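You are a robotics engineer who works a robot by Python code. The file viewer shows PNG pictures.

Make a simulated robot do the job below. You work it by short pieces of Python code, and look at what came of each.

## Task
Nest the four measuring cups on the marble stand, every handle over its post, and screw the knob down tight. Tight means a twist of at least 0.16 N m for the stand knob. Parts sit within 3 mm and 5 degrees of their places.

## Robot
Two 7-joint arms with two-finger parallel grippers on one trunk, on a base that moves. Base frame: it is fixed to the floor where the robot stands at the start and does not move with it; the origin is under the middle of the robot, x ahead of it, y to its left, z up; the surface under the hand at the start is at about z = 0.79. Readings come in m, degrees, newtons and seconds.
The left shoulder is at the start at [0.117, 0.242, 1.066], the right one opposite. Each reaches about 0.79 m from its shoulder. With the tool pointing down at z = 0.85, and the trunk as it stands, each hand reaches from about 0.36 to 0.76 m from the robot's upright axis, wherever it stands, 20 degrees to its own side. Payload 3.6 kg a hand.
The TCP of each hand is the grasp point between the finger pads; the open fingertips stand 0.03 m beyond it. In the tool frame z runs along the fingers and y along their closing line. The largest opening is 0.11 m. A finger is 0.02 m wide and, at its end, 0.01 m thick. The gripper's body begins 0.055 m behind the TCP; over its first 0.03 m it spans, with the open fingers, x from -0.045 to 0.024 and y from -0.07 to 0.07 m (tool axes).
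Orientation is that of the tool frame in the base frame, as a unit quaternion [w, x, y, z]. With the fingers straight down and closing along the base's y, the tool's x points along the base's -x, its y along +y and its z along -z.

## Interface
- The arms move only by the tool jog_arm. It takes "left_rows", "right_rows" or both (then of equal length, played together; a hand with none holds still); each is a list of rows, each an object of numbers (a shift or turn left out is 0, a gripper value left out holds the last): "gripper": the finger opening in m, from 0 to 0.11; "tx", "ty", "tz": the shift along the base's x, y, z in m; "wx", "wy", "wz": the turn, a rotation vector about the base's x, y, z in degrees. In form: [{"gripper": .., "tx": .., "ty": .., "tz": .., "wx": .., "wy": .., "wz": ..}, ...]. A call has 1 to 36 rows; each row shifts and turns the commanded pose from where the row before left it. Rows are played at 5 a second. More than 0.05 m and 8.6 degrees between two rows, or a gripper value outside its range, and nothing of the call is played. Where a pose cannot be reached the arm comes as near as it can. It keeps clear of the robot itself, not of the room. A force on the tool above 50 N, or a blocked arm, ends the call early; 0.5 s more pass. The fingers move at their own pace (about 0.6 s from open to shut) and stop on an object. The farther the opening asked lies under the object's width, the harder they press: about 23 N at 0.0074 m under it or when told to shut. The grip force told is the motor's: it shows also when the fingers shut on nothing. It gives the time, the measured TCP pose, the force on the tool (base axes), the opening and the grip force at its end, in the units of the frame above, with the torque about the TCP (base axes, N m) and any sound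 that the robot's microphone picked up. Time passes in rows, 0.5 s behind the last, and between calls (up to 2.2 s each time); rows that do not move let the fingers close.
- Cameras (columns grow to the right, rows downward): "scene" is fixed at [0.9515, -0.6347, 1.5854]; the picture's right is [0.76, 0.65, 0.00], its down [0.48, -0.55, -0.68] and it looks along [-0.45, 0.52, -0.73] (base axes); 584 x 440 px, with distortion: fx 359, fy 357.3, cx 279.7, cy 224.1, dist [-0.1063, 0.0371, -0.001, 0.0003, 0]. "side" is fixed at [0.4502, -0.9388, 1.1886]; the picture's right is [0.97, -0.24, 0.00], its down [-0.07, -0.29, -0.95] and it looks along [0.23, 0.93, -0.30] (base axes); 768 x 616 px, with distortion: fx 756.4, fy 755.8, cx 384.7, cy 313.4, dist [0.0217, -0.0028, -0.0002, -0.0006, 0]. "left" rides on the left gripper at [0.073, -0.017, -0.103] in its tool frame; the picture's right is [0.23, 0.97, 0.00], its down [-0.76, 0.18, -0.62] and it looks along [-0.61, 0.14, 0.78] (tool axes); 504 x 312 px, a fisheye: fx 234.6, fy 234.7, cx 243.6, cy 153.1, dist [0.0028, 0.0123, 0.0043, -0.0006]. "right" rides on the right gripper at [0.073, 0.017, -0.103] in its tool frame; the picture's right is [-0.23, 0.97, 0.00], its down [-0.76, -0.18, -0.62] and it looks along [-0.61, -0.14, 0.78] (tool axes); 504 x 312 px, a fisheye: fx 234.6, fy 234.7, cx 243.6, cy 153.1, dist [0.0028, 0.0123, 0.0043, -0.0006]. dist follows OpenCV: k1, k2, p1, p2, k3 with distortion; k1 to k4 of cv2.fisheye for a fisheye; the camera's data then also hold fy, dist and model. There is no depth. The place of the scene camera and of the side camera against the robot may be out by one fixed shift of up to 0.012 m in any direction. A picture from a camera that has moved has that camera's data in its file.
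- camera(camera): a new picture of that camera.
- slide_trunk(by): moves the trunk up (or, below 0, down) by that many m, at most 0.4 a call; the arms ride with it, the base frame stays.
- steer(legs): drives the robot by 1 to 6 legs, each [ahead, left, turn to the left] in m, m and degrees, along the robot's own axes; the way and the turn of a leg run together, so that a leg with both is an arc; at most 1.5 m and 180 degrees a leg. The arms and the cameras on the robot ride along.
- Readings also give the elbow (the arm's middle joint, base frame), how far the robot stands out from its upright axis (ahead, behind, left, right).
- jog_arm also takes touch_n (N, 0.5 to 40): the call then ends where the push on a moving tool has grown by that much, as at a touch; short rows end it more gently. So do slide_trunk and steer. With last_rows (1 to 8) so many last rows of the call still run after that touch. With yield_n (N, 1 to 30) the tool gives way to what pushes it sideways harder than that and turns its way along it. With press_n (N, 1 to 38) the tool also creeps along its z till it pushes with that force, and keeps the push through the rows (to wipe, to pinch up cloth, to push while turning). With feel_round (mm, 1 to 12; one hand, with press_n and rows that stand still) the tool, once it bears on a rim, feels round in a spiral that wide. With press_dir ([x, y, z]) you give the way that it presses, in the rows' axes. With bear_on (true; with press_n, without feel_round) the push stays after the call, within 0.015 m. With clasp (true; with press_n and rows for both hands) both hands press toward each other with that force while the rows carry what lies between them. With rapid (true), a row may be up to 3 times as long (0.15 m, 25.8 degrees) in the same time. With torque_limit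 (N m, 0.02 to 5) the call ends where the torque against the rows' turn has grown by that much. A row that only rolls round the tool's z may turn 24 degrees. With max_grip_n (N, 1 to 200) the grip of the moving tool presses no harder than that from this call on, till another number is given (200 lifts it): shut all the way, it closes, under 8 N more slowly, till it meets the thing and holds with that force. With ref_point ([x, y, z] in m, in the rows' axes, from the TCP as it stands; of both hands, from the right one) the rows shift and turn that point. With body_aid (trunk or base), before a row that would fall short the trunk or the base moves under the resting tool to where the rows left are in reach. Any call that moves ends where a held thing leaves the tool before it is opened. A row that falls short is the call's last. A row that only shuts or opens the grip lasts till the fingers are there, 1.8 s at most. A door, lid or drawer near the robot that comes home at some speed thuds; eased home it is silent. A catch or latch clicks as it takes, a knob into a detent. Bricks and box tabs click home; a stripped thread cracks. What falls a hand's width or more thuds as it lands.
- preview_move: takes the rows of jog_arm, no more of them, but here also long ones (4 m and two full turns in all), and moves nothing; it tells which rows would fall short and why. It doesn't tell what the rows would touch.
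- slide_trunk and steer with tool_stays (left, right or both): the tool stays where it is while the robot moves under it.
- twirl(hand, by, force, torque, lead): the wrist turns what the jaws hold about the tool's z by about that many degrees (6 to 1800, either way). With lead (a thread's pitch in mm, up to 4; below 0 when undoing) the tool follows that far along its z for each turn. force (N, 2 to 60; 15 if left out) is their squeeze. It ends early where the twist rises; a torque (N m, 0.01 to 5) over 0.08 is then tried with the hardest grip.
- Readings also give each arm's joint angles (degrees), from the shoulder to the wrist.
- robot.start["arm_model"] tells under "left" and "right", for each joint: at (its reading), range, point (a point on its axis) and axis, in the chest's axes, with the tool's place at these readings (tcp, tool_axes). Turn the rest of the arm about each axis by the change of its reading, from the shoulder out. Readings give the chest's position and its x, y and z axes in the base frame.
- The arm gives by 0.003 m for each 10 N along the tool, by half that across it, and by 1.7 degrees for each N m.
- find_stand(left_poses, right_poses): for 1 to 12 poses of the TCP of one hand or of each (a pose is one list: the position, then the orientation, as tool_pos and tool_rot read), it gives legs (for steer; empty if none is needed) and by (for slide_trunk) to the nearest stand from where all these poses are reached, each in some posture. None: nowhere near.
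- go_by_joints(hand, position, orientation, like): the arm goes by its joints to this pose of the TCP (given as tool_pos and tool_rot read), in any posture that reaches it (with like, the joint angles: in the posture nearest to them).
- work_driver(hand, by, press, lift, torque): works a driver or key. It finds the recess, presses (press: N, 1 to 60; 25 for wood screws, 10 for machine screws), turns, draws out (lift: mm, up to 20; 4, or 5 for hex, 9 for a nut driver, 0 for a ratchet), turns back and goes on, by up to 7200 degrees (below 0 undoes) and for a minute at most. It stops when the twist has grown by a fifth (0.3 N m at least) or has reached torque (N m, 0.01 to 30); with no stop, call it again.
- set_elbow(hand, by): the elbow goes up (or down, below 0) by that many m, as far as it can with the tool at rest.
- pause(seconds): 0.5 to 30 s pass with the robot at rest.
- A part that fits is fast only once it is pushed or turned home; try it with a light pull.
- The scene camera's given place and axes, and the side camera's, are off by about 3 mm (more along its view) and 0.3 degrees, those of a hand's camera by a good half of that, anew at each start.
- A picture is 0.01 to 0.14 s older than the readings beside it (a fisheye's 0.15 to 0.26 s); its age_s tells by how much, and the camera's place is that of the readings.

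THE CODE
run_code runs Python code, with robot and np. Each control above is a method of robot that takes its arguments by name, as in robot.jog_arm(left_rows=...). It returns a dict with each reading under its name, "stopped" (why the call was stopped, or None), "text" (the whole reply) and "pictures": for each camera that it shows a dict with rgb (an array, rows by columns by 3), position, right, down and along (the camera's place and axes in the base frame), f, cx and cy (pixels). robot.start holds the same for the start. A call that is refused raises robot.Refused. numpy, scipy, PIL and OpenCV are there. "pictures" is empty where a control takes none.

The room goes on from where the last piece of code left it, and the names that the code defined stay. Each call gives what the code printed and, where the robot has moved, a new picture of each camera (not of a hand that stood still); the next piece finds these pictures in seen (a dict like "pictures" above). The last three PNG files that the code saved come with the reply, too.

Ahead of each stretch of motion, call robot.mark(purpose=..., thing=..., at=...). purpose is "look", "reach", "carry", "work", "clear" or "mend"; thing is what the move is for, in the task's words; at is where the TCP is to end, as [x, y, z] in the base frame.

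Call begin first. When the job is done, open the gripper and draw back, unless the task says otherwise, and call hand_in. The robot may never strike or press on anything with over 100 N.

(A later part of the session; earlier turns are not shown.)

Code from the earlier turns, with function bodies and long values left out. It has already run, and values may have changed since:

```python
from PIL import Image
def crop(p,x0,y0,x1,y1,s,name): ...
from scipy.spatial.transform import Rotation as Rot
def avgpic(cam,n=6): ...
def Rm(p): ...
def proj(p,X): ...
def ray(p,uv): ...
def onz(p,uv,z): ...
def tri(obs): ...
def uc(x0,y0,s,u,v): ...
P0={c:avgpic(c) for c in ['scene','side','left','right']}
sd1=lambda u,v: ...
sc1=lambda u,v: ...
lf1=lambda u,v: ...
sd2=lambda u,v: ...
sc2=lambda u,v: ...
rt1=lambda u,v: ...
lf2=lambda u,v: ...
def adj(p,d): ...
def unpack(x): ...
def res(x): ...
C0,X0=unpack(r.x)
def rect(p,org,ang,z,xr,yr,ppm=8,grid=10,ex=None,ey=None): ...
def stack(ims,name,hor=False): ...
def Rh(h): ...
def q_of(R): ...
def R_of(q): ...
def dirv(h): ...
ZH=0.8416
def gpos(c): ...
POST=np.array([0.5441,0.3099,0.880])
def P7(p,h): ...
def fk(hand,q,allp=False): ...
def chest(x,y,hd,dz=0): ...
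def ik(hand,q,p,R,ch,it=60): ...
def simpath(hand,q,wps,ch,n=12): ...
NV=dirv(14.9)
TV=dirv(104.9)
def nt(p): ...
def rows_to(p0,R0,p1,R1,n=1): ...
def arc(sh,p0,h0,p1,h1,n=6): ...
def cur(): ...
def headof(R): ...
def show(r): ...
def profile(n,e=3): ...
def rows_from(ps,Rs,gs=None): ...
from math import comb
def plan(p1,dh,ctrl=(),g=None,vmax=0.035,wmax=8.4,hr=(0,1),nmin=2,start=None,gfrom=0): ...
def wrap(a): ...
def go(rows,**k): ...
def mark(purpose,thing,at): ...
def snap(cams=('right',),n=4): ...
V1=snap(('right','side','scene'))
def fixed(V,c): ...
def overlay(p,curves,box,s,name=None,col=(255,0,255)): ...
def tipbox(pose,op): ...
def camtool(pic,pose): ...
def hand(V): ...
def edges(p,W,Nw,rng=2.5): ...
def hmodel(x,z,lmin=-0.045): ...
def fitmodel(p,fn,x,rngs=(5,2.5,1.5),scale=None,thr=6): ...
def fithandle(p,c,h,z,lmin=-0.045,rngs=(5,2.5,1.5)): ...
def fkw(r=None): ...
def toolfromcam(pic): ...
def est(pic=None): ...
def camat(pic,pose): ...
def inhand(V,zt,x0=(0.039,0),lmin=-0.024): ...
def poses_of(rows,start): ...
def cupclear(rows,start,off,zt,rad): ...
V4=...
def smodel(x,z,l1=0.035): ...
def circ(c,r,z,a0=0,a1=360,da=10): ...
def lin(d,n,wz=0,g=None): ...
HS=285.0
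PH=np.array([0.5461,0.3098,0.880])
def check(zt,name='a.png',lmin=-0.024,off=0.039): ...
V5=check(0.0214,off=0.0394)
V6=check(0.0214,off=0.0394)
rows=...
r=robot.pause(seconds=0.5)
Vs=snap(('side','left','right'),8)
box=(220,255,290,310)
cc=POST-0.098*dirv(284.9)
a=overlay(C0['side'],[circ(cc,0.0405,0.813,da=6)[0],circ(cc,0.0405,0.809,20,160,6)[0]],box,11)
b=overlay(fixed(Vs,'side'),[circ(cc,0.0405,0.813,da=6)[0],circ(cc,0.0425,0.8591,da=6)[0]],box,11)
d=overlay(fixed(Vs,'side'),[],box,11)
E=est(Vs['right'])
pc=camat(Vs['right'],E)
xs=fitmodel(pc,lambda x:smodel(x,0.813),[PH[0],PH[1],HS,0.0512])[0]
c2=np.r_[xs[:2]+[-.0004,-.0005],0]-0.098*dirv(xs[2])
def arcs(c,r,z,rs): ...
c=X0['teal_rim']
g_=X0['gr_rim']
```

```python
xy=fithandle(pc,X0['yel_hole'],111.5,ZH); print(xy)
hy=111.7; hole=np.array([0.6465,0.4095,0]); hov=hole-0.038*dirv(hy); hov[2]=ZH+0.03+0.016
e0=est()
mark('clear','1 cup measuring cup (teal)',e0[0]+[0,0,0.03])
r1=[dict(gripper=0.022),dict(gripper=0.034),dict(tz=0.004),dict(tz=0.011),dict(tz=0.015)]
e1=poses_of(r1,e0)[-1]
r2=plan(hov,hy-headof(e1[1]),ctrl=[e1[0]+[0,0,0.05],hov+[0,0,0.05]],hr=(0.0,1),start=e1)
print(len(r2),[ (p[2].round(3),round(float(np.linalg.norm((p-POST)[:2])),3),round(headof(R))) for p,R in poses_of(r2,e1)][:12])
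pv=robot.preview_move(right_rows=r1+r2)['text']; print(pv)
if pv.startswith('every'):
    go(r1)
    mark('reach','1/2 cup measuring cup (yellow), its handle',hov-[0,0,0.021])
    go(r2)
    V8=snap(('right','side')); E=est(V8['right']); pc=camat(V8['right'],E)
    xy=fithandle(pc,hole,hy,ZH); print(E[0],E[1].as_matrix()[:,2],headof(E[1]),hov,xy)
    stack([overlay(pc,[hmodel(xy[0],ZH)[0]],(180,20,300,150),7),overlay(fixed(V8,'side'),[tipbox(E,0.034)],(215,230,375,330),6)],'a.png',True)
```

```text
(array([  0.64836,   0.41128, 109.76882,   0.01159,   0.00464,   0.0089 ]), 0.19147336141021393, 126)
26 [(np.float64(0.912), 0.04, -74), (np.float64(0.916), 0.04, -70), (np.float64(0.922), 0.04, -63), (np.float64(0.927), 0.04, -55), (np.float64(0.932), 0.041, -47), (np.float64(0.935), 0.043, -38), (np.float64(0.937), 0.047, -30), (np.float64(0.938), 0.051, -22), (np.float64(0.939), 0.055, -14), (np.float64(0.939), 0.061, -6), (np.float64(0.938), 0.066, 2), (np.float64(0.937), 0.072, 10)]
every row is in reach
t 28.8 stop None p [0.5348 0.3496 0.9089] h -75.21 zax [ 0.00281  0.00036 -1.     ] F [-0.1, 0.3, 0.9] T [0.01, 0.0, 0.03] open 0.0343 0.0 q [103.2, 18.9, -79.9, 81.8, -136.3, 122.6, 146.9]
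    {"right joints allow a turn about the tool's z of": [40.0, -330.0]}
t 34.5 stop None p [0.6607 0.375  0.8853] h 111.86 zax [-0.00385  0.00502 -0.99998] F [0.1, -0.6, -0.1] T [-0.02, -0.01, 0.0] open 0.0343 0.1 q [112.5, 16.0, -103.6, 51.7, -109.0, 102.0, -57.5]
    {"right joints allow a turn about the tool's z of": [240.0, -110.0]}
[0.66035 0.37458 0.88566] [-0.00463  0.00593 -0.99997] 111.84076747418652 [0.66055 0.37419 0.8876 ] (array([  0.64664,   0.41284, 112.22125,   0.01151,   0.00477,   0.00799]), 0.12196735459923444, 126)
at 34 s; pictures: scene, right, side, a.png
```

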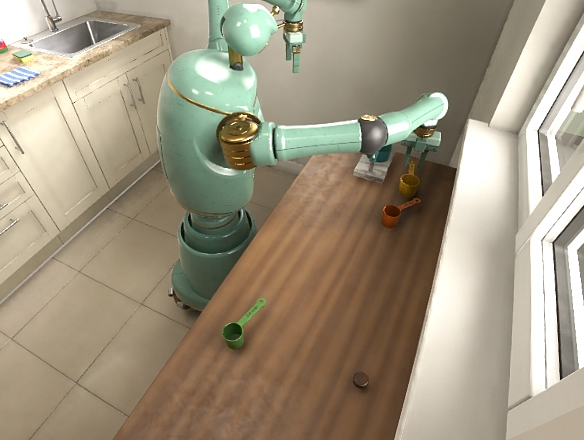

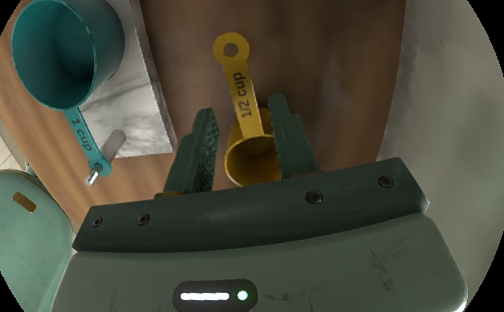

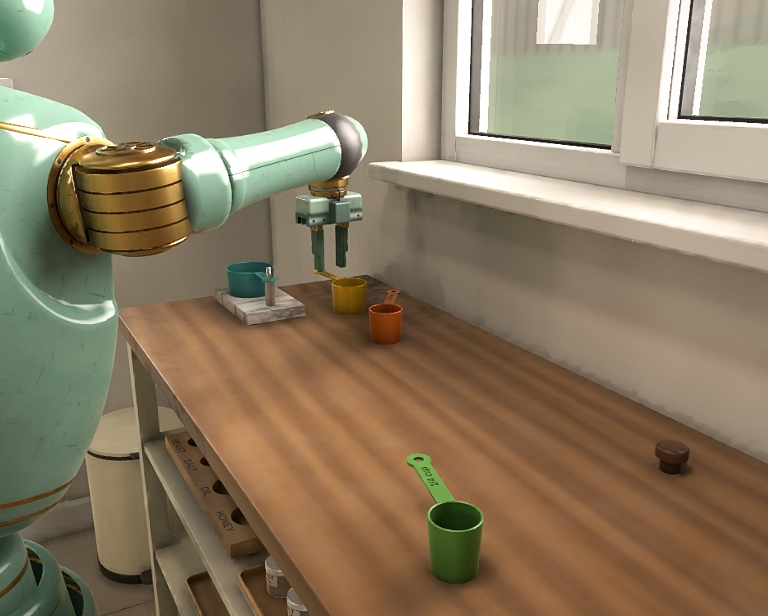

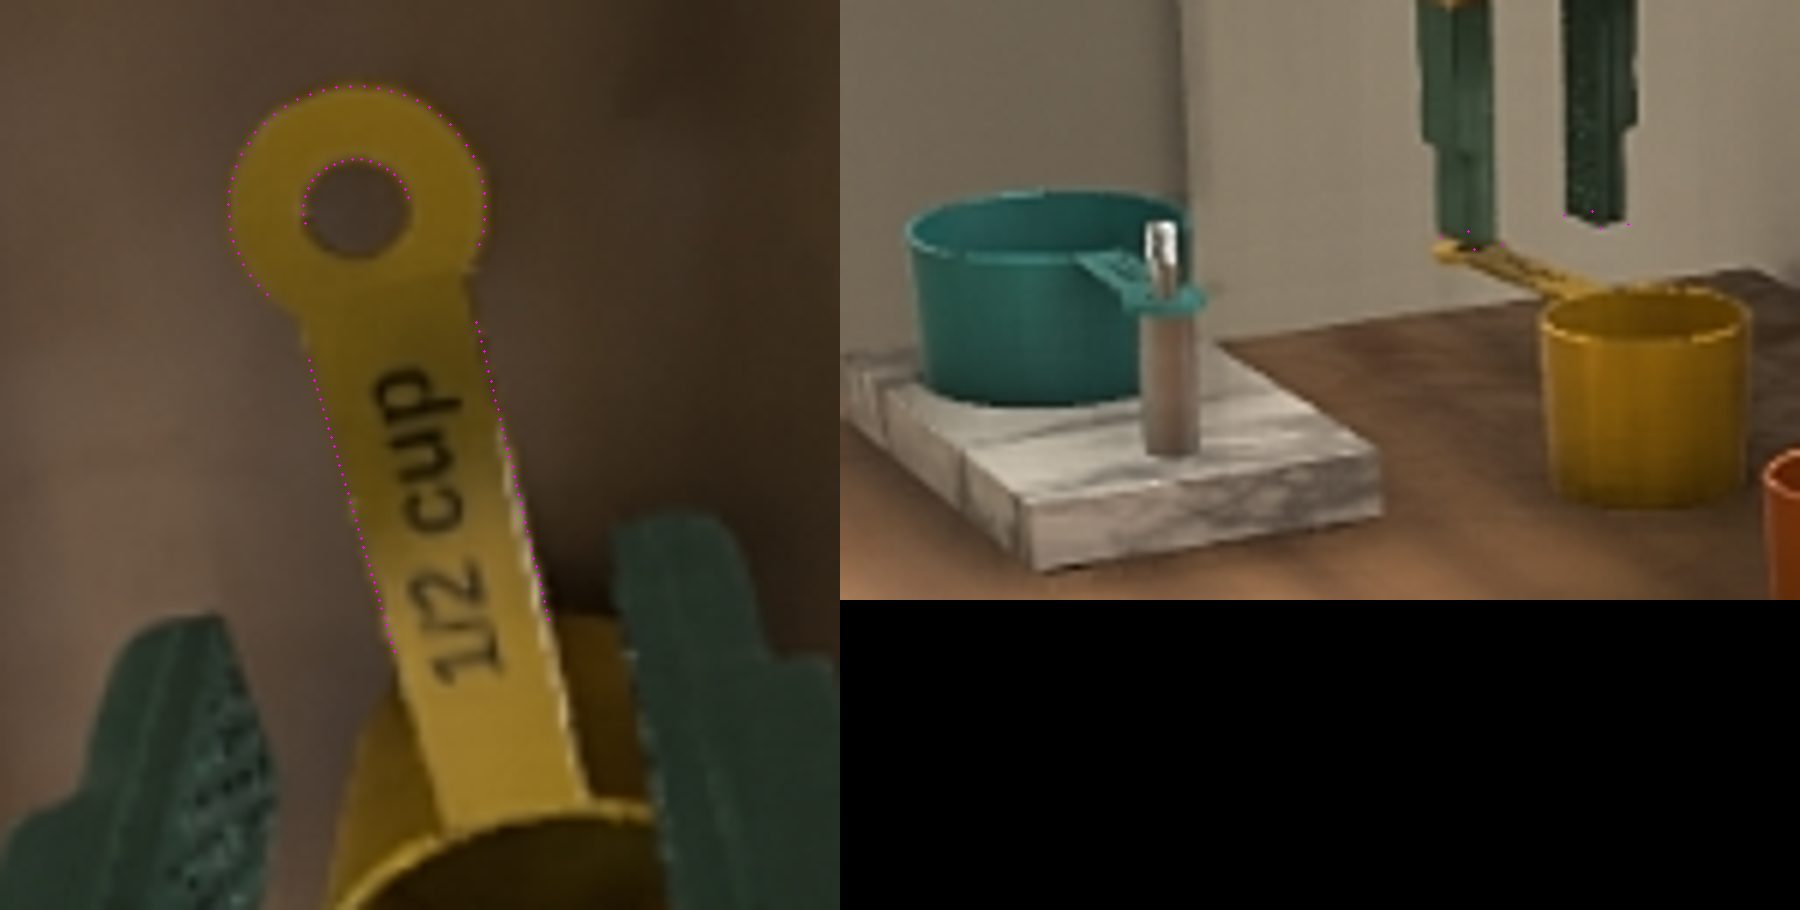

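```python
def grasp(x,E,thing,depth=0.0055):
    g=np.r_[x[:2],0]-0.039*dirv(x[2]); g[2]=ZH+0.03-depth
    mark('reach',thing,g)
    rows=plan(g,wrap(x[2]-headof(E[1])),vmax=0.009,g=0.026,start=E)+[dict(gripper=0.0)]
    go(rows,max_grip_n=15)
    V=snap(('right','side')); E=est(V['right']); print('target',g,'est',E[0],E[1].as_matrix()[:,2],headof(E[1]))
    zt=E[0][2]-ZH; a=inhand(V,zt); print('zt',zt,a); return V,E,zt,a
V9,E,zt,a=grasp(xy[0],E,'1/2 cup measuring cup (yellow), its handle')
stack([overlay(V9['right'],[],(180,20,300,150),7),overlay(fixed(V9,'side'),[tipbox(E,0.016)],(300,240,380,325),11)],'a.png',True)
```

```text
t 36.4 stop None p [0.6598 0.3774 0.8655] h 112.43 zax [-0.00111 -0.00166 -1.     ] F [0.0, 0.2, 0.7] T [0.01, -0.01, 0.0] open 0.0152 13.9 q [110.5, 14.7, -104.0, 49.7, -109.2, 100.5, -58.1]
    {"right joints allow a turn about the tool's z of": [240.0, -110.0]}
target [0.66139 0.37674 0.8661 ] est [0.66042 0.37717 0.866  ] [-0.00067 -0.00295 -1.     ] 112.41104919319959
zt 0.024402524798595948 (array([ 0.03852, -0.00007,  0.35309,  0.01153,  0.00475,  0.0079 ]), 0.11356899973399759, 84)
at 36 s; pictures: scene, right, side, a.png
```

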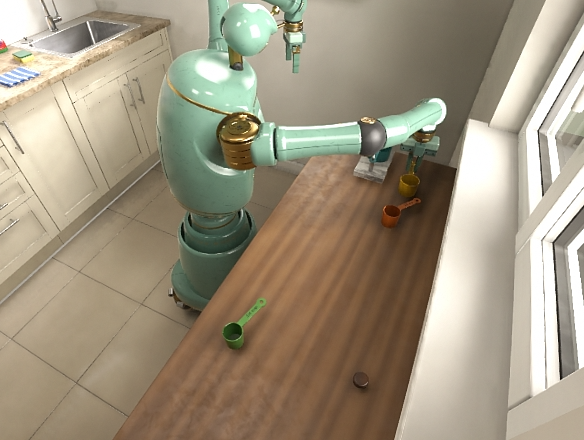

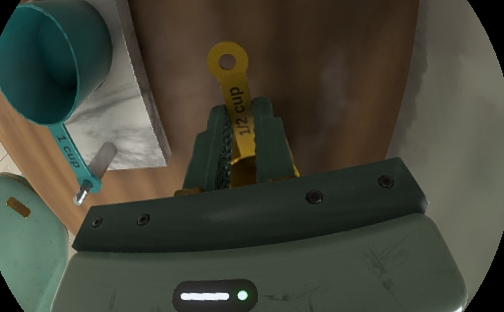

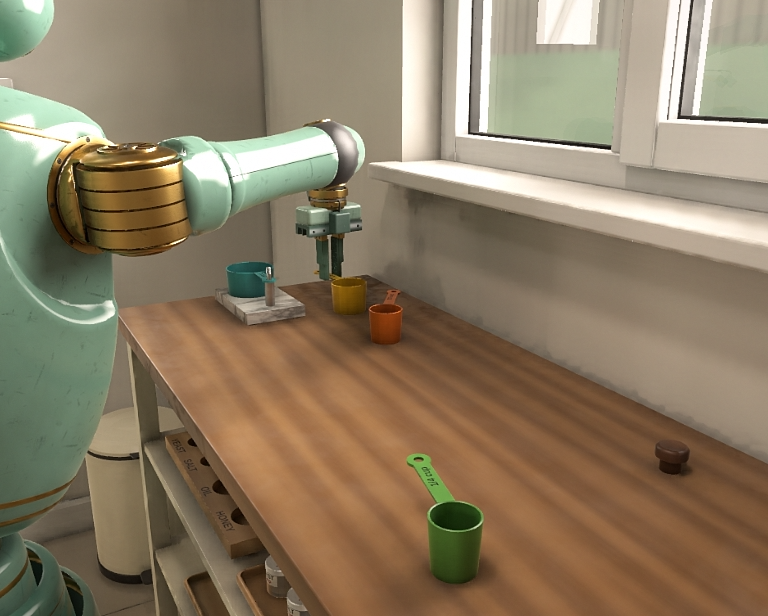

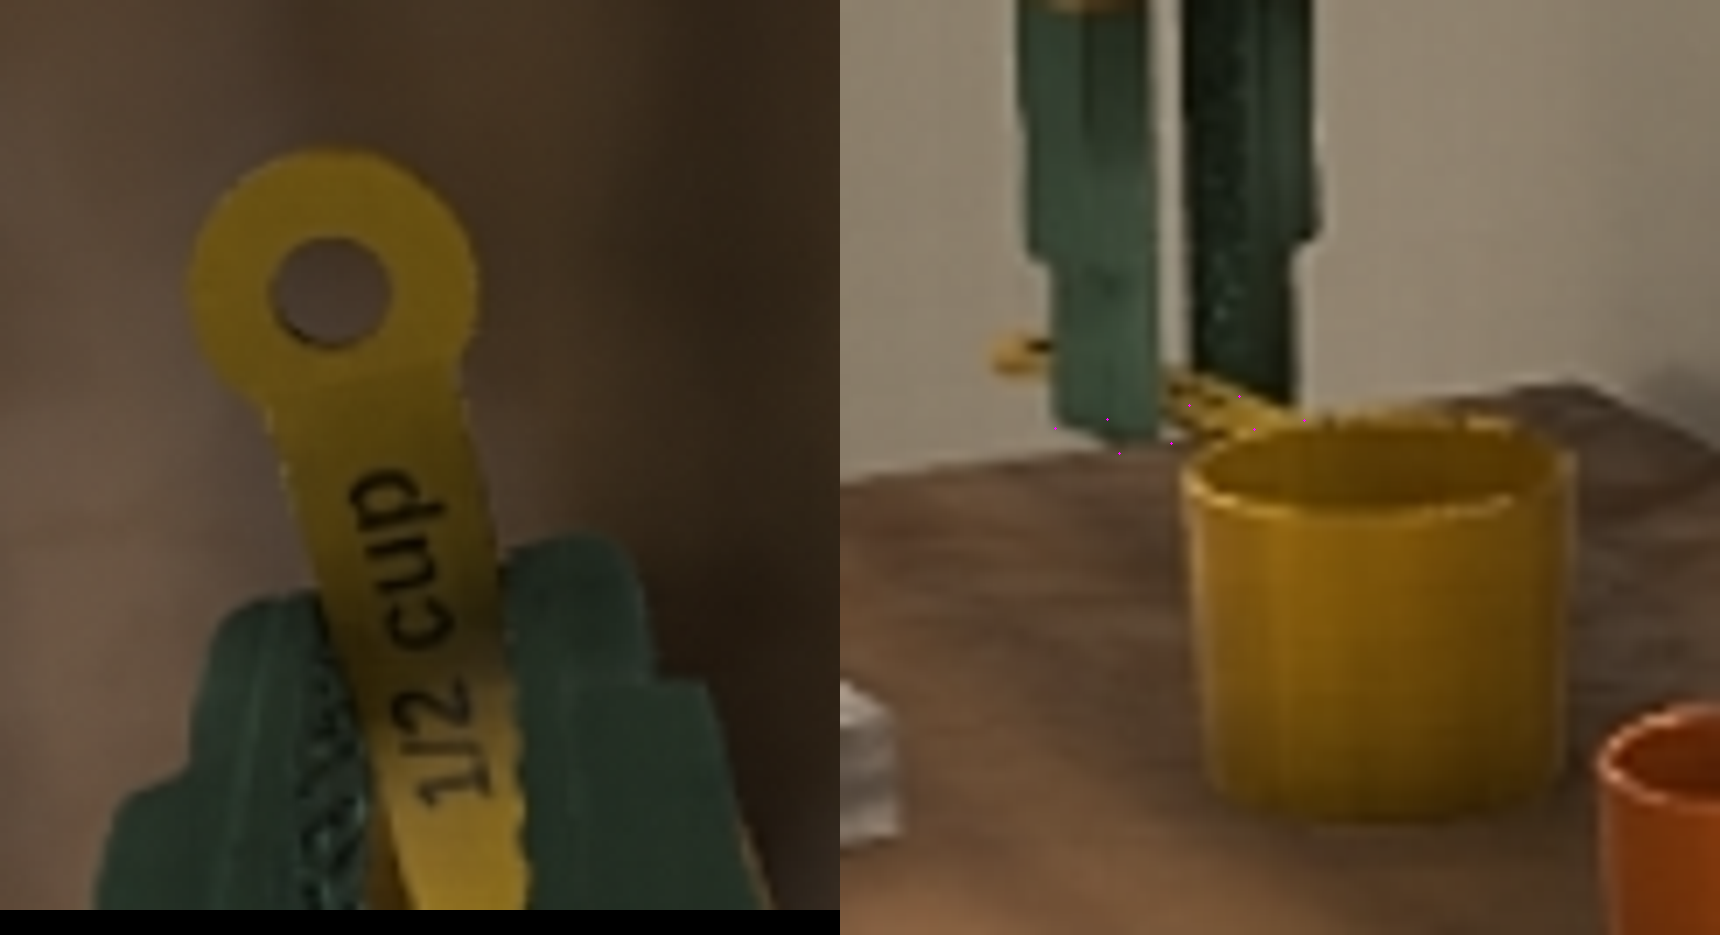

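```python
PH=np.array([0.5451,0.3101,0.880]); CC=PH-0.098*dirv(HS)
def plan3(p1,dh,ztop,start,g=None,r=0.035,vz=0.02,wmax=8.45,vmax=0.04,via=None,z_rot=0.03):
    # rise, cross (turning), sink; the three overlap smoothly
    p0,R0=start; h0=headof(R0); tilt=(R0*Rh(h0).inv()).as_rotvec()
    cp=np.array([p0[:2]]+([] if via is None else [v[:2] for v in via])+[p1[:2]]); m=len(cp)-1; u=np.linspace(0,1,300)
    B=sum(comb(m,k)*(u**k*(1-u)**(m-k))[:,None]*cp[k] for k in range(m+1)); L=np.r_[0,np.cumsum(np.linalg.norm(np.diff(B,axis=0),axis=1))]
    def prof(amounts):
        for n in range(2,80):
            s=profile(n,2)
            if all(np.diff(s).max()*abs(a)<=b for a,b in amounts): return s
    su=profile(2) if ztop==p0[2] else prof([(ztop-p0[2],vz)]); sd=prof([(ztop-p1[2],vz*0.7)]); sx=prof([(L[-1],vmax),(dh,wmax)])
    i0=int(np.argmax(su*(ztop-p0[2])>=min(z_rot,ztop-p0[2]))); i1=i0+len(sx)-1
    j0=i1-int(np.argmax(sd*(ztop-p1[2])>=min(r,ztop-p1[2])))+1; N=max(j0+len(sd)-1,i1)
    at=lambda s,i: s[min(max(i,0),len(s)-1)]
    ps=[];Rs=[]
    for i in range(N+1):
        a=at(sx,i-i0); ps.append(np.array([np.interp(a*L[-1],L,B[:,0]),np.interp(a*L[-1],L,B[:,1]),p0[2]+at(su,i)*(ztop-p0[2])-at(sd,i-j0)*(ztop-p1[2])])); Rs.append(Rot.from_rotvec(tilt*(1-a))*Rh(h0+dh*a))
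    return rows_from(ps,Rs,[g]*(N+1))
def report(rows,start,off,zt,rad):
    for p,R in poses_of(rows,start):
        c=p+R.apply([off-0.098,0,zt+0.051]); print(np.round(p,3),round(headof(R)),'bottom z %.3f  to post %.3f  to centre %.3f  cam n %.3f'%(c[2],np.linalg.norm((c-PH)[:2])-rad,np.linalg.norm((c-CC)[:2]),(p+R.apply([0.1,0.017,0]))@NV))
off=a[0][0]
hov=PH-off*dirv(HS); hov[2]=0.887+zt
rows=plan3(hov,HS-360-0.2-headof(E[1]),0.968,E,r=0.025)
print(len(rows)); report(rows,E,off,zt,0.032); print(robot.preview_move(right_rows=rows)['text'])
```

```text
32
[0.66  0.377 0.87 ] 112 bottom z 0.795  to post 0.106  to centre 0.183  cam n 0.739
[0.66  0.377 0.883] 112 bottom z 0.808  to post 0.106  to centre 0.183  cam n 0.739
[0.66  0.377 0.9  ] 112 bottom z 0.825  to post 0.106  to centre 0.183  cam n 0.739
[0.659 0.377 0.917] 110 bottom z 0.842  to post 0.103  to centre 0.181  cam n 0.741
[0.655 0.376 0.934] 104 bottom z 0.859  to post 0.093  to centre 0.173  cam n 0.748
[0.649 0.375 0.951] 96 bottom z 0.876  to post 0.079  to centre 0.163  cam n 0.756
[0.644 0.373 0.964] 88 bottom z 0.889  to post 0.065  to centre 0.152  cam n 0.764
[0.639 0.372 0.968] 80 bottom z 0.893  to post 0.051  to centre 0.142  cam n 0.771
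[0.633 0.371 0.968] 72 bottom z 0.893  to post 0.037  to centre 0.131  cam n 0.776
[0.628 0.369 0.968] 63 bottom z 0.893  to post 0.024  to centre 0.120  cam n 0.781
[0.622 0.368 0.968] 55 bottom z 0.893  to post 0.012  to centre 0.110  cam n 0.783
[0.617 0.367 0.968] 47 bottom z 0.893  to post 0.002  to centre 0.099  cam n 0.784
[0.611 0.365 0.968] 39 bottom z 0.893  to post -0.005  to centre 0.089  cam n 0.783
[0.606 0.364 0.968] 31 bottom z 0.893  to post -0.007  to centre 0.079  cam n 0.780
[0.6   0.363 0.968] 23 bottom z 0.893  to post -0.002  to centre 0.070  cam n 0.775
[0.595 0.362 0.968] 15 bottom z 0.893  to post 0.005  to centre 0.061  cam n 0.768
[0.59  0.36  0.968] 6 bottom z 0.893  to post 0.014  to centre 0.052  cam n 0.759
[0.584 0.359 0.968] -2 bottom z 0.893  to post 0.023  to centre 0.044  cam n 0.748
[0.579 0.358 0.968] -10 bottom z 0.893  to post 0.031  to centre 0.037  cam n 0.735
[0.573 0.356 0.968] -18 bottom z 0.893  to post 0.039  to centre 0.030  cam n 0.720
[0.568 0.355 0.968] -26 bottom z 0.893  to post 0.046  to centre 0.024  cam n 0.704
[0.562 0.354 0.968] -34 bottom z 0.893  to post 0.052  to centre 0.019  cam n 0.687
[0.557 0.353 0.968] -43 bottom z 0.893  to post 0.057  to centre 0.014  cam n 0.668
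[0.552 0.351 0.968] -51 bottom z 0.893  to post 0.061  to centre 0.010  cam n 0.649
[0.546 0.35  0.968] -59 bottom z 0.893  to post 0.063  to centre 0.006  cam n 0.629
[0.541 0.349 0.965] -67 bottom z 0.890  to post 0.065  to centre 0.003  cam n 0.609
[0.536 0.348 0.957] -73 bottom z 0.881  to post 0.066  to centre 0.001  cam n 0.594
[0.535 0.347 0.945] -75 bottom z 0.870  to post 0.066  to centre 0.000  cam n 0.589
[0.535 0.347 0.934] -75 bottom z 0.859  to post 0.066  to centre 0.000  cam n 0.589
[0.535 0.347 0.923] -75 bottom z 0.847  to post 0.066  to centre 0.000  cam n 0.589
[0.535 0.347 0.914] -75 bottom z 0.839  to post 0.066  to centre 0.000  cam n 0.589
[0.535 0.347 0.911] -75 bottom z 0.836  to post 0.066  to centre 0.000  cam n 0.589
every row is in reach
at 36 s; pictures: scene, side
```

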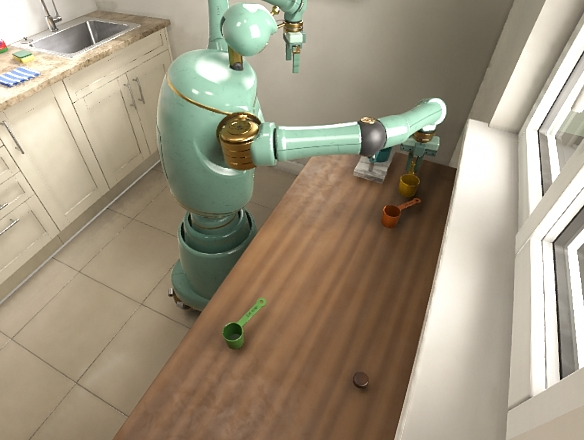

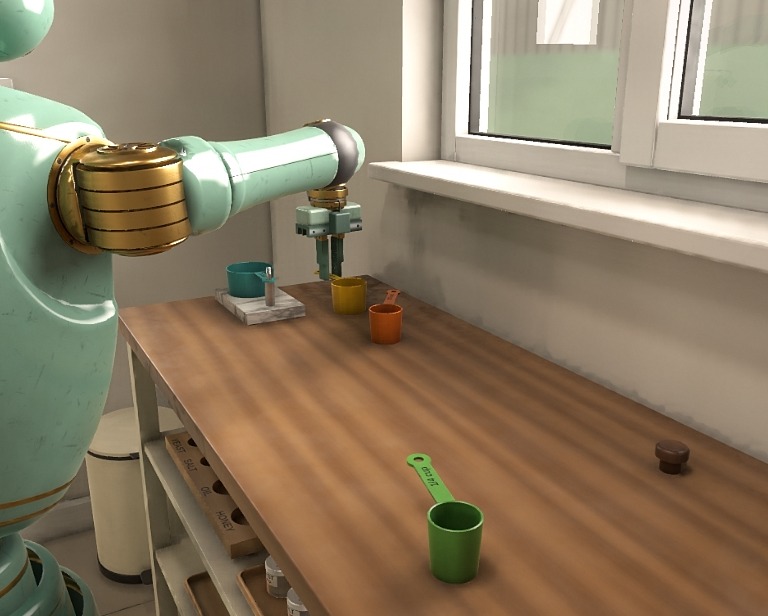

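```python
mark('carry','1/2 cup measuring cup (yellow)',hov-[0,0,0.023])
go(rows)
V10=check(zt,off=off); print(inhand(V10,zt))
```

```text
t 43.1 stop None p [0.5359 0.3467 0.911 ] h -75.30 zax [-0.00439  0.00086 -0.99999] F [0.8, 0.1, -0.3] T [0.0, 0.0, -0.01] open 0.0151 13.6 q [103.6, 19.6, -80.1, 82.2, -135.2, 122.3, 146.7]
    {"right joints allow a turn about the tool's z of": [40.0, -330.0]}
tool [0.53706 0.34619 0.9114 ] [-0.00425  0.00066 -0.99999] zh 0.8869287472206474
stand (array([  0.54541,   0.31089, 285.17071,   0.05141]), 0.10865973673330499, 81)
hole (array([  0.54683,   0.30883, 284.27879,   0.01144,   0.00454,   0.00798]), 0.18125294235176276, 84)
post (array([0.54559, 0.31014]), 0.5392150301341392, 16)
post-hole mm: by stand [-1.81146  1.55136] by top [-1.23071  1.30384] dh 0.8919194230617791 0.3892779020580406
(array([ 0.03859, -0.00002,  3.54716,  0.01145,  0.00457,  0.00935]), 0.18577091505359397, 84)
at 43 s; pictures: scene, right, side, a.png
```

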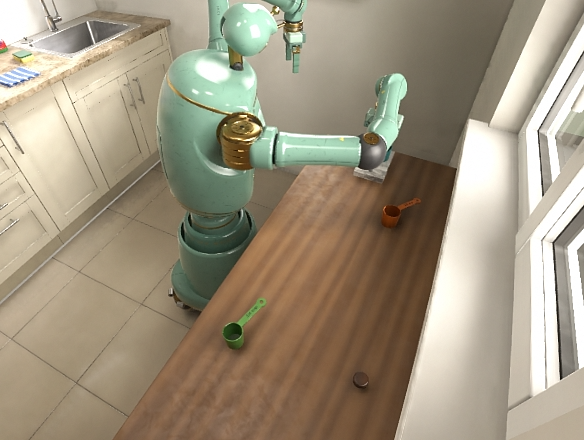

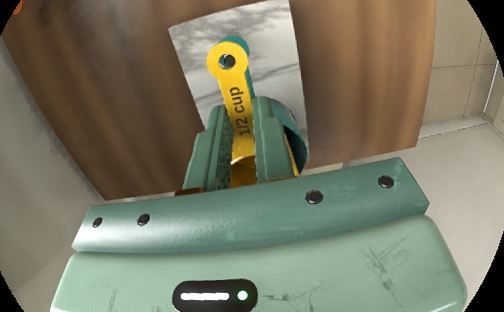

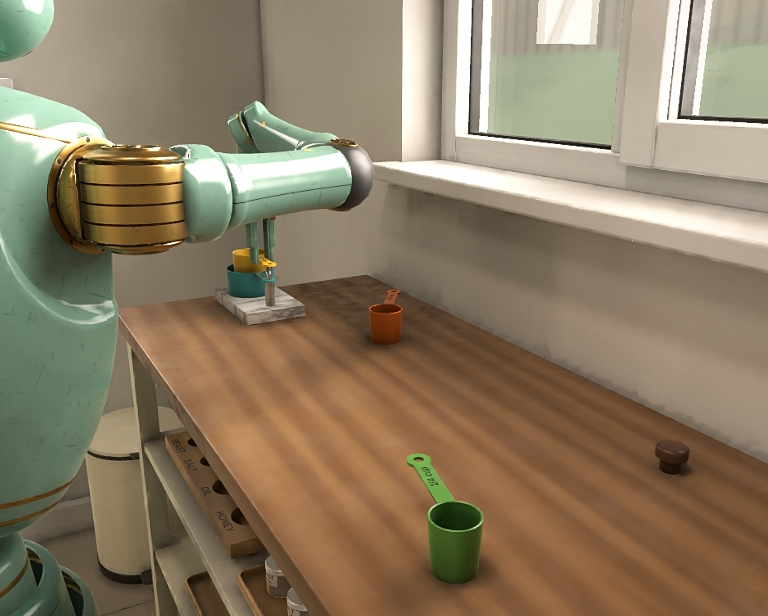

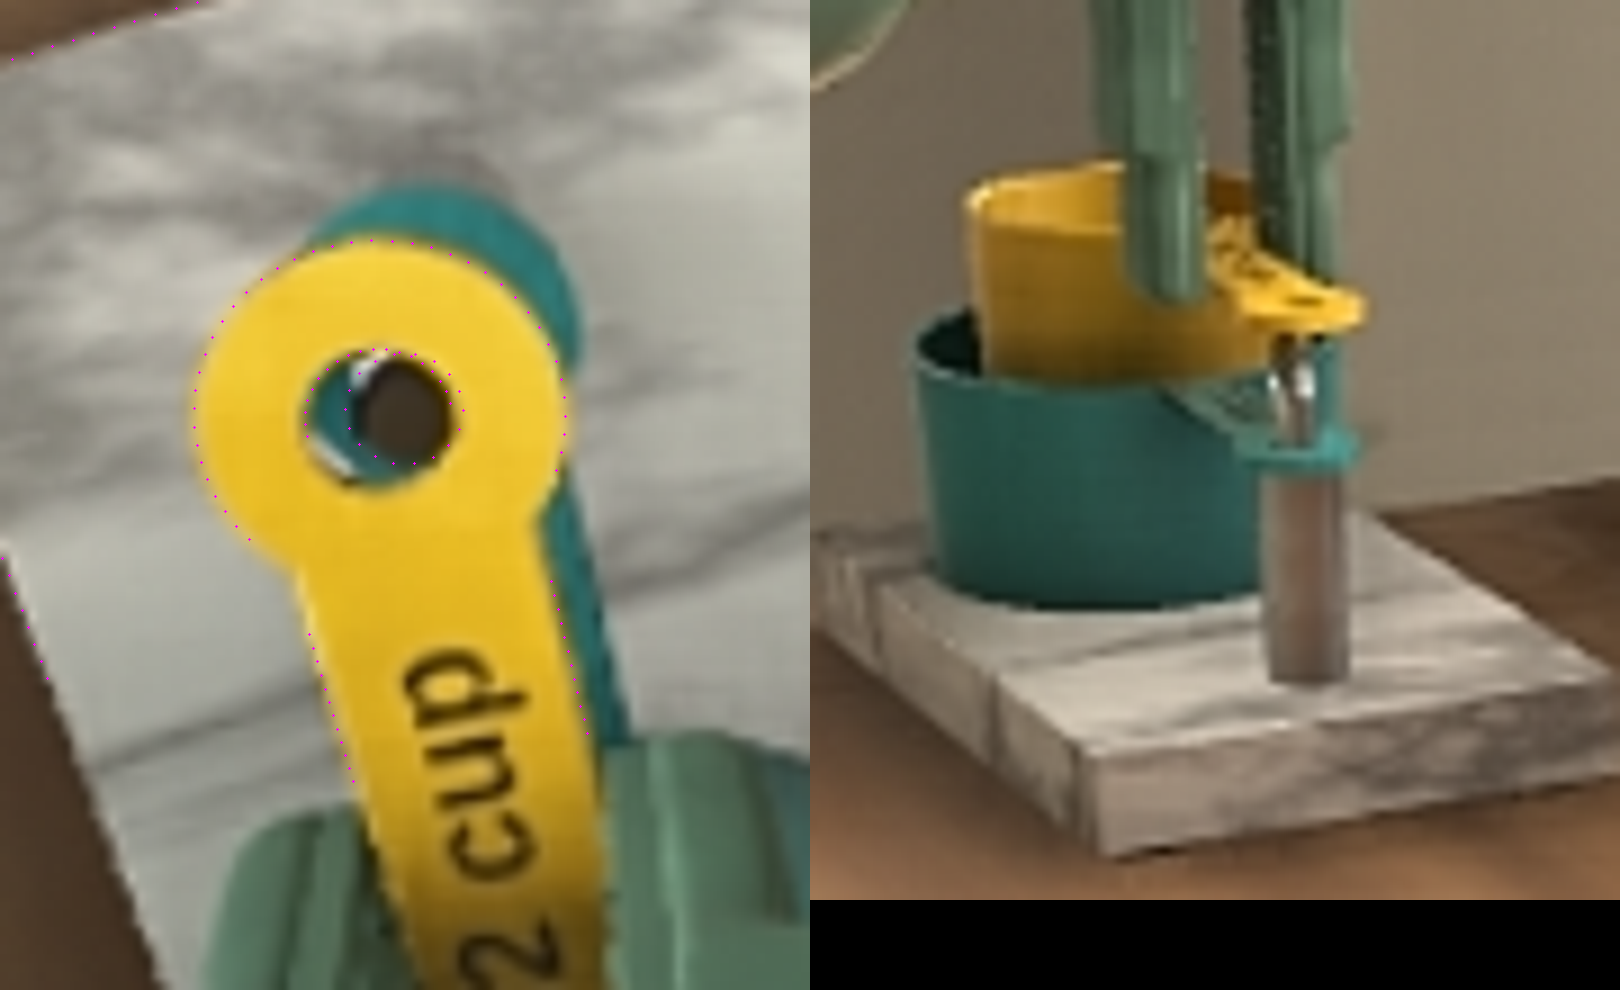

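```python
go(lin([-0.0016,0.0015,-0.0028],2,wz=0.2))
V11=check(zt,off=off)
```

```text
t 44.0 stop None p [0.534  0.3489 0.9084] h -75.30 zax [-0.00439  0.00086 -0.99999] F [0.2, 0.0, -1.2] T [-0.01, -0.01, -0.04] open 0.0151 13.7 q [103.3, 19.2, -80.2, 81.8, -135.4, 122.0, 147.0]
    {"right joints allow a turn about the tool's z of": [40.0, -330.0]}
tool [0.53531 0.34824 0.909  ] [-0.00459  0.00022 -0.99999] zh 0.88453997583609
stand (array([  0.54531,   0.31118, 285.15271,   0.05192]), 0.11562161317186807, 81)
hole (array([  0.54505,   0.31088, 286.55451,   0.01142,   0.00456,   0.00868]), 0.11026910959419789, 84)
post (array([0.54457, 0.31173]), 0.24156731168715928, 16)
post-hole mm: by stand [-0.14173 -0.202  ] by top [-0.48182  0.84489] dh -1.4018065609793666 0.40348725927793794
at 44 s; pictures: scene, side, a.png
```

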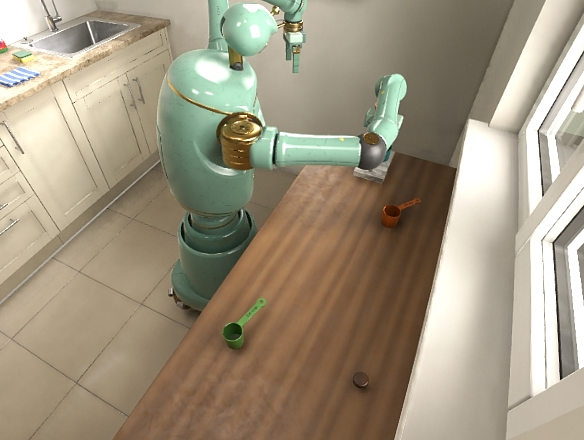

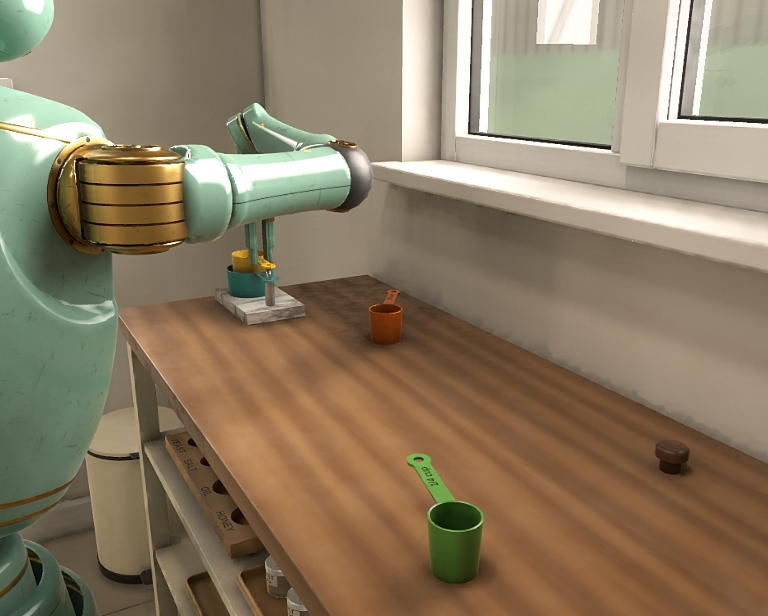

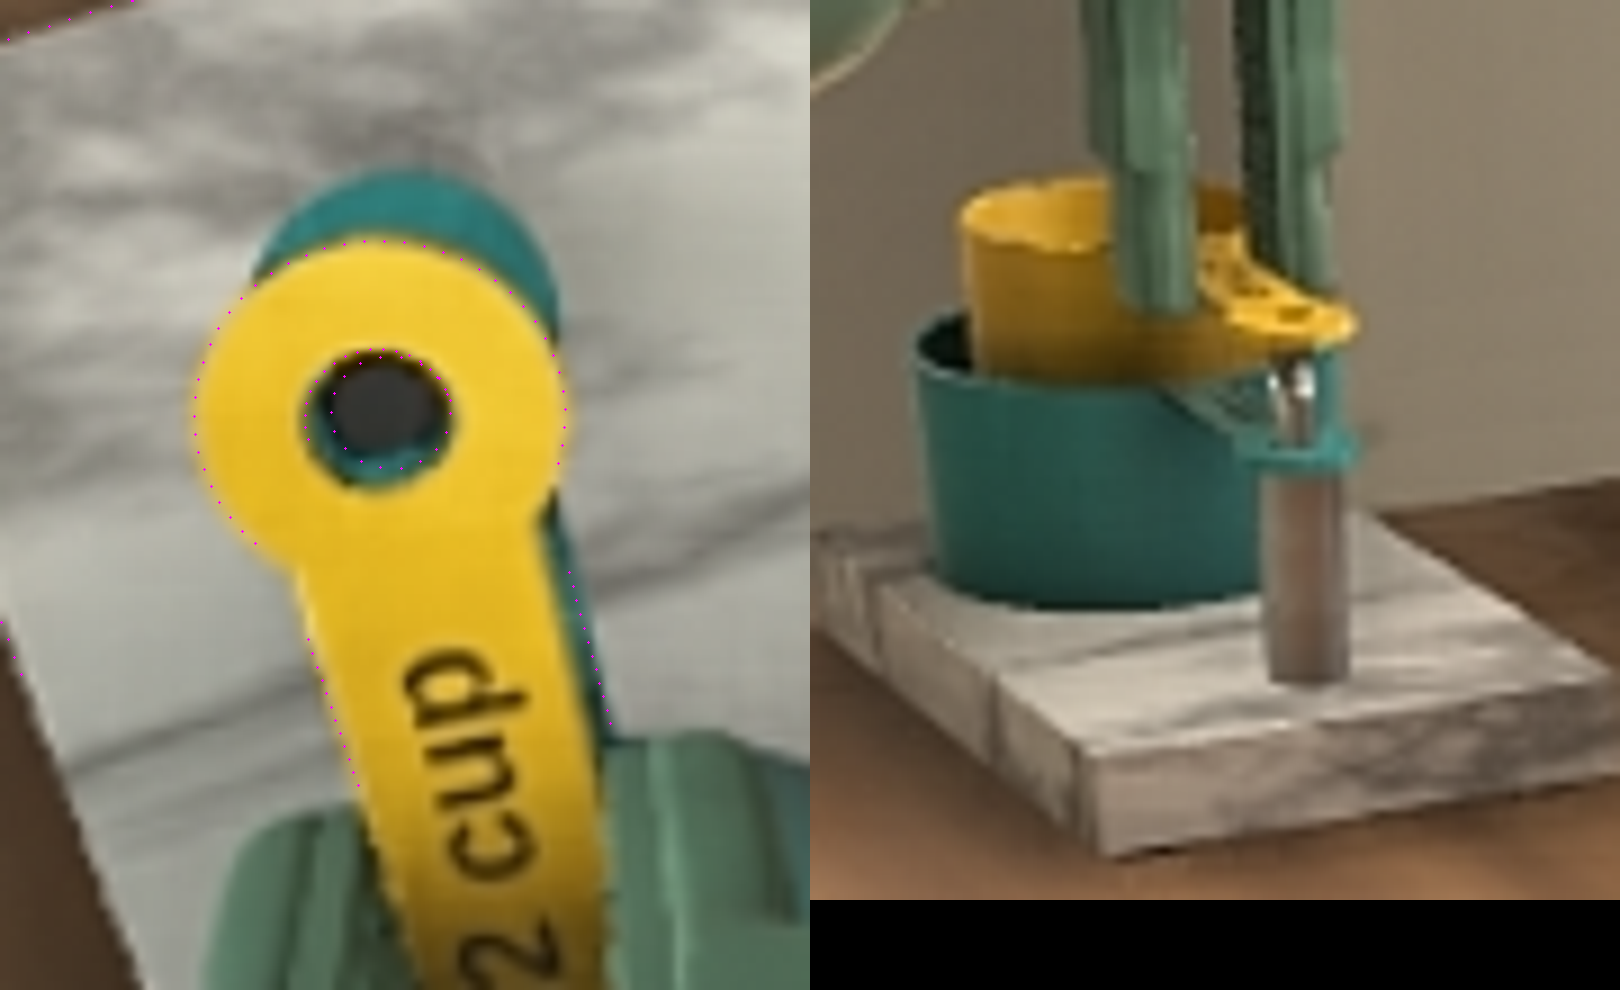

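```python
def sink(d,dx=0,dy=0):
    st=[0.001,0.0012,0.0012,0.0016]; rest=d-sum(st)-0.0025; n=max(1,int(np.ceil(rest/0.003)))
    rows=[dict(tz=-s) for s in st+[rest/n]*n+[0.0015,0.001]]; rows[0].update(tx=dx,ty=dy); return rows
go(sink(0.0207,0.0001,0.0001),touch_n=4)
V12=check(zt,off=off)
```

```text
t 46.4 stop None p [0.5344 0.3494 0.889 ] h -75.30 zax [-0.00439  0.00086 -0.99999] F [1.4, 0.1, 1.9] T [-0.01, -0.08, 0.0] open 0.0151 14.1 q [101.0, 19.3, -80.4, 82.2, -136.3, 120.1, 148.1]
    {"right joints allow a turn about the tool's z of": [40.0, -330.0]}
tool [0.5351  0.34821 0.88949] [-0.00394  0.0002  -0.99999] zh 0.8650369411175757
stand (array([  0.5452 ,   0.31111, 285.0892 ,   0.05168]), 0.11528049875525115, 81)
hole (array([  0.54483,   0.31069, 283.96199,   0.01141,   0.00444,   0.00771]), 0.19041941753313138, 84)
post (array([0.54524, 0.31062]), 0.20377500469264015, 16)
post-hole mm: by stand [-0.0317  -0.07468] by top [ 0.41342 -0.0679 ] dh 1.1272068899065175 0.37929421207064706
at 46 s; pictures: scene, right, side, a.png
```

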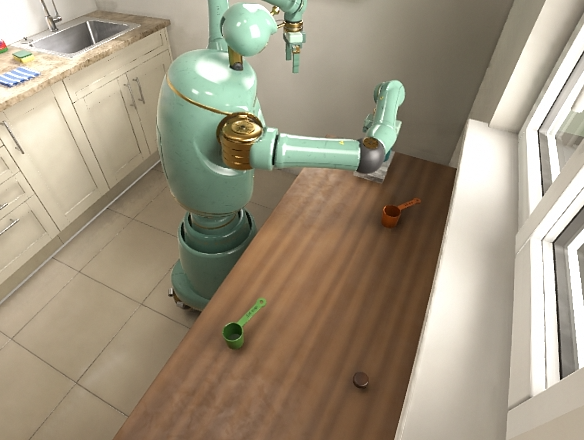

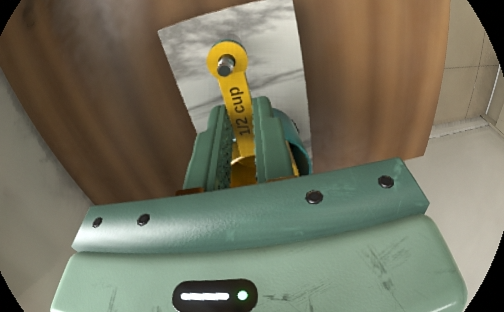

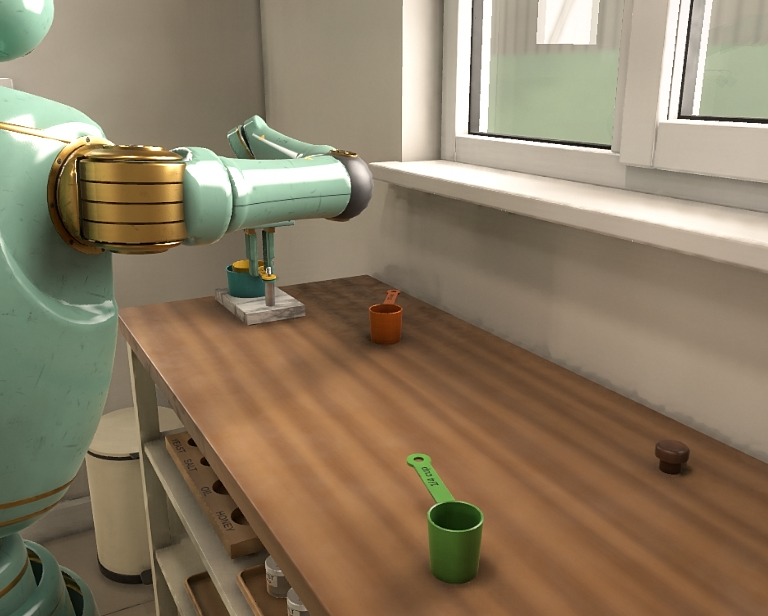

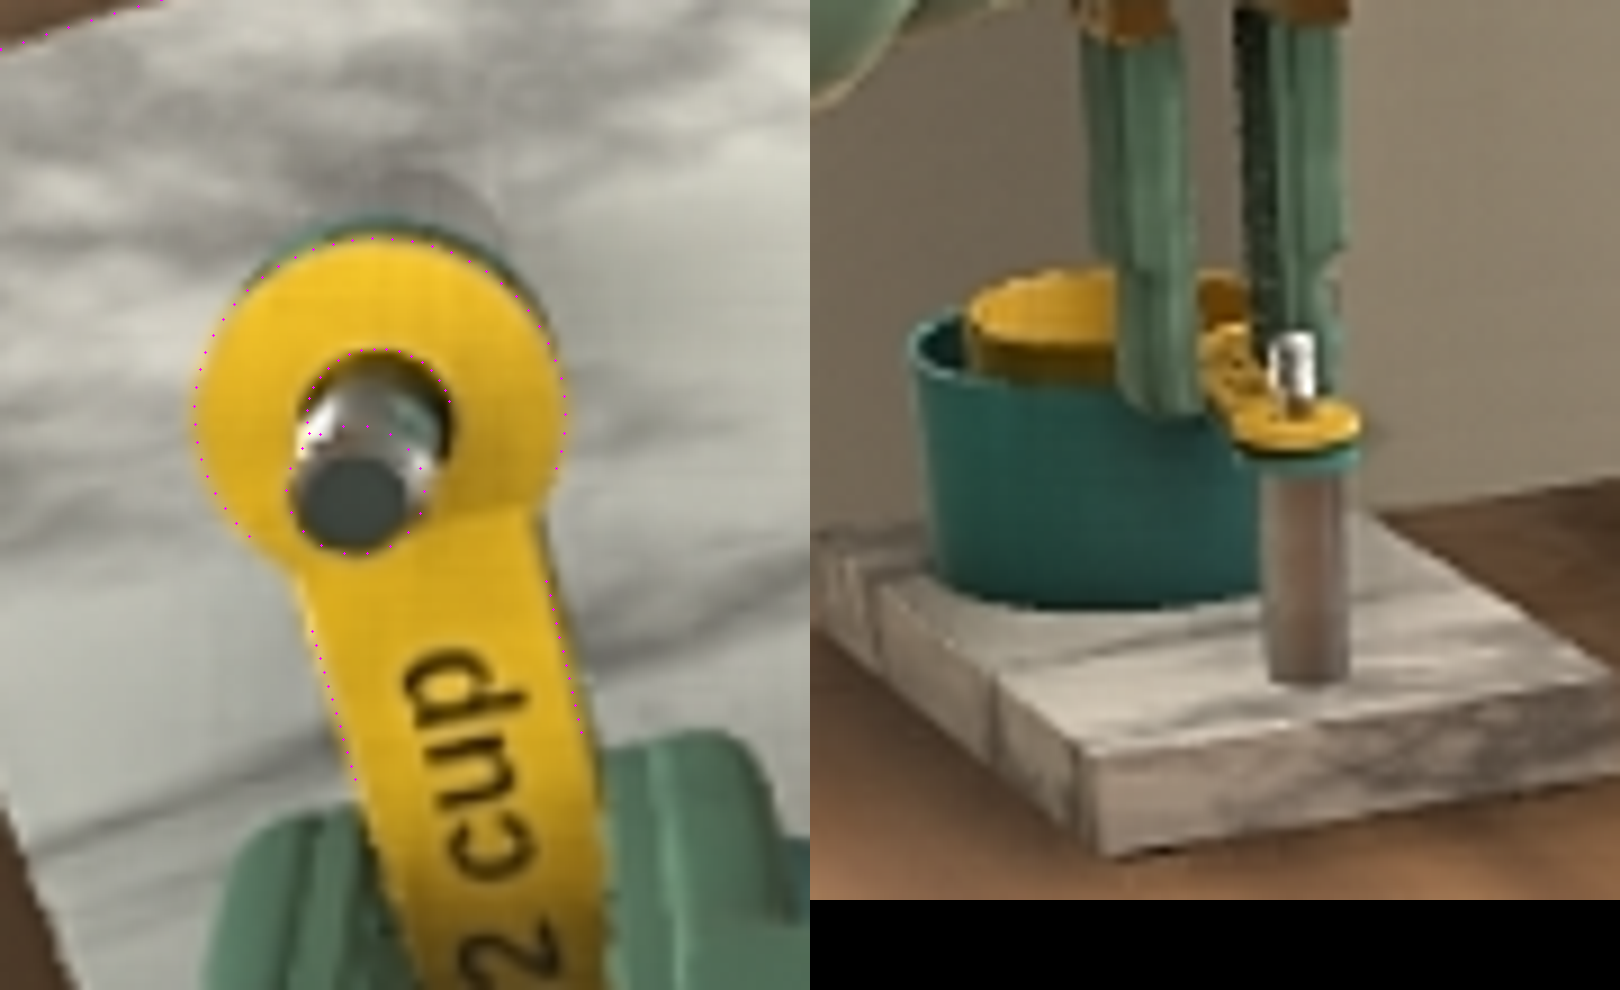

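```python
e0=est()
mark('clear','1/2 cup measuring cup (yellow)',e0[0]+[0,0,0.026])
go([dict(gripper=0.0185),dict(gripper=0.0185),dict(gripper=0.034),dict(tz=0.004),dict(tz=0.010),dict(tz=0.012)])
V13=snap(('right','side','scene'))
stack([overlay(V13['right'],[],(170,10,330,190),5),overlay(fixed(V13,'side'),[],(215,230,305,330),9)],'a.png',True)
pl=np.array([0.3665,0.304-0.02,1.0538])
rect(fixed(V1,'side'),pl,0,pl[2],(-130,70),(40,270),ppm=4,ex=np.array([1.,0,0]),ey=np.array([0,0,1.])).save('b.png')
def plane(p,a,b): n=np.cross(ray(p,a),ray(p,b)); n/=np.linalg.norm(n); return n,n@p['position']
def meet(A,B,t): return nt(np.linalg.solve(np.array([A[0],B[0],TV]),[A[1],B[1],t]))
lo_sd=plane(C0['side'],uc(355,140,3,42,112),uc(355,140,3,1238,399)); lo_sc=plane(C0['scene'],uc(380,100,3,230,207),uc(380,100,3,44,1018))
up_sd=plane(C0['side'],uc(355,140,3,42,73),uc(355,140,3,1238,320)); up_sc=plane(C0['scene'],uc(380,100,3,265,60),uc(380,100,3,62,1018))
for t in [0.25,0,-0.3,-0.55]: print(meet(lo_sd,lo_sc,t),meet(up_sd,up_sc,t))
print(nt(X0['knob_top']),nt(gpos('or')))
```

```text
t 48.2 stop None p [0.5338 0.3479 0.9139] h -75.30 zax [-0.00158  0.00122 -1.     ] F [-0.4, -0.4, -0.2] T [-0.01, -0.04, 0.02] open 0.0342 0.1 q [104.1, 19.1, -80.3, 81.7, -135.0, 122.6, 146.8]
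    {"right joints allow a turn about the tool's z of": [40.0, -330.0]}
[0.84824 0.25    1.00435] [0.85072 0.25    1.02802]
[ 0.84875 -0.       1.00362] [0.85147 0.      1.02753]
[ 0.84936 -0.3      1.00276] [ 0.85237 -0.3      1.02693]
[ 0.84987 -0.55     1.00204] [ 0.85313 -0.55     1.02643]
[ 0.78649 -0.53982  0.81663] [0.7594  0.01373 0.8656 ]
at 48 s; pictures: scene, right, side, a.png, b.png
```

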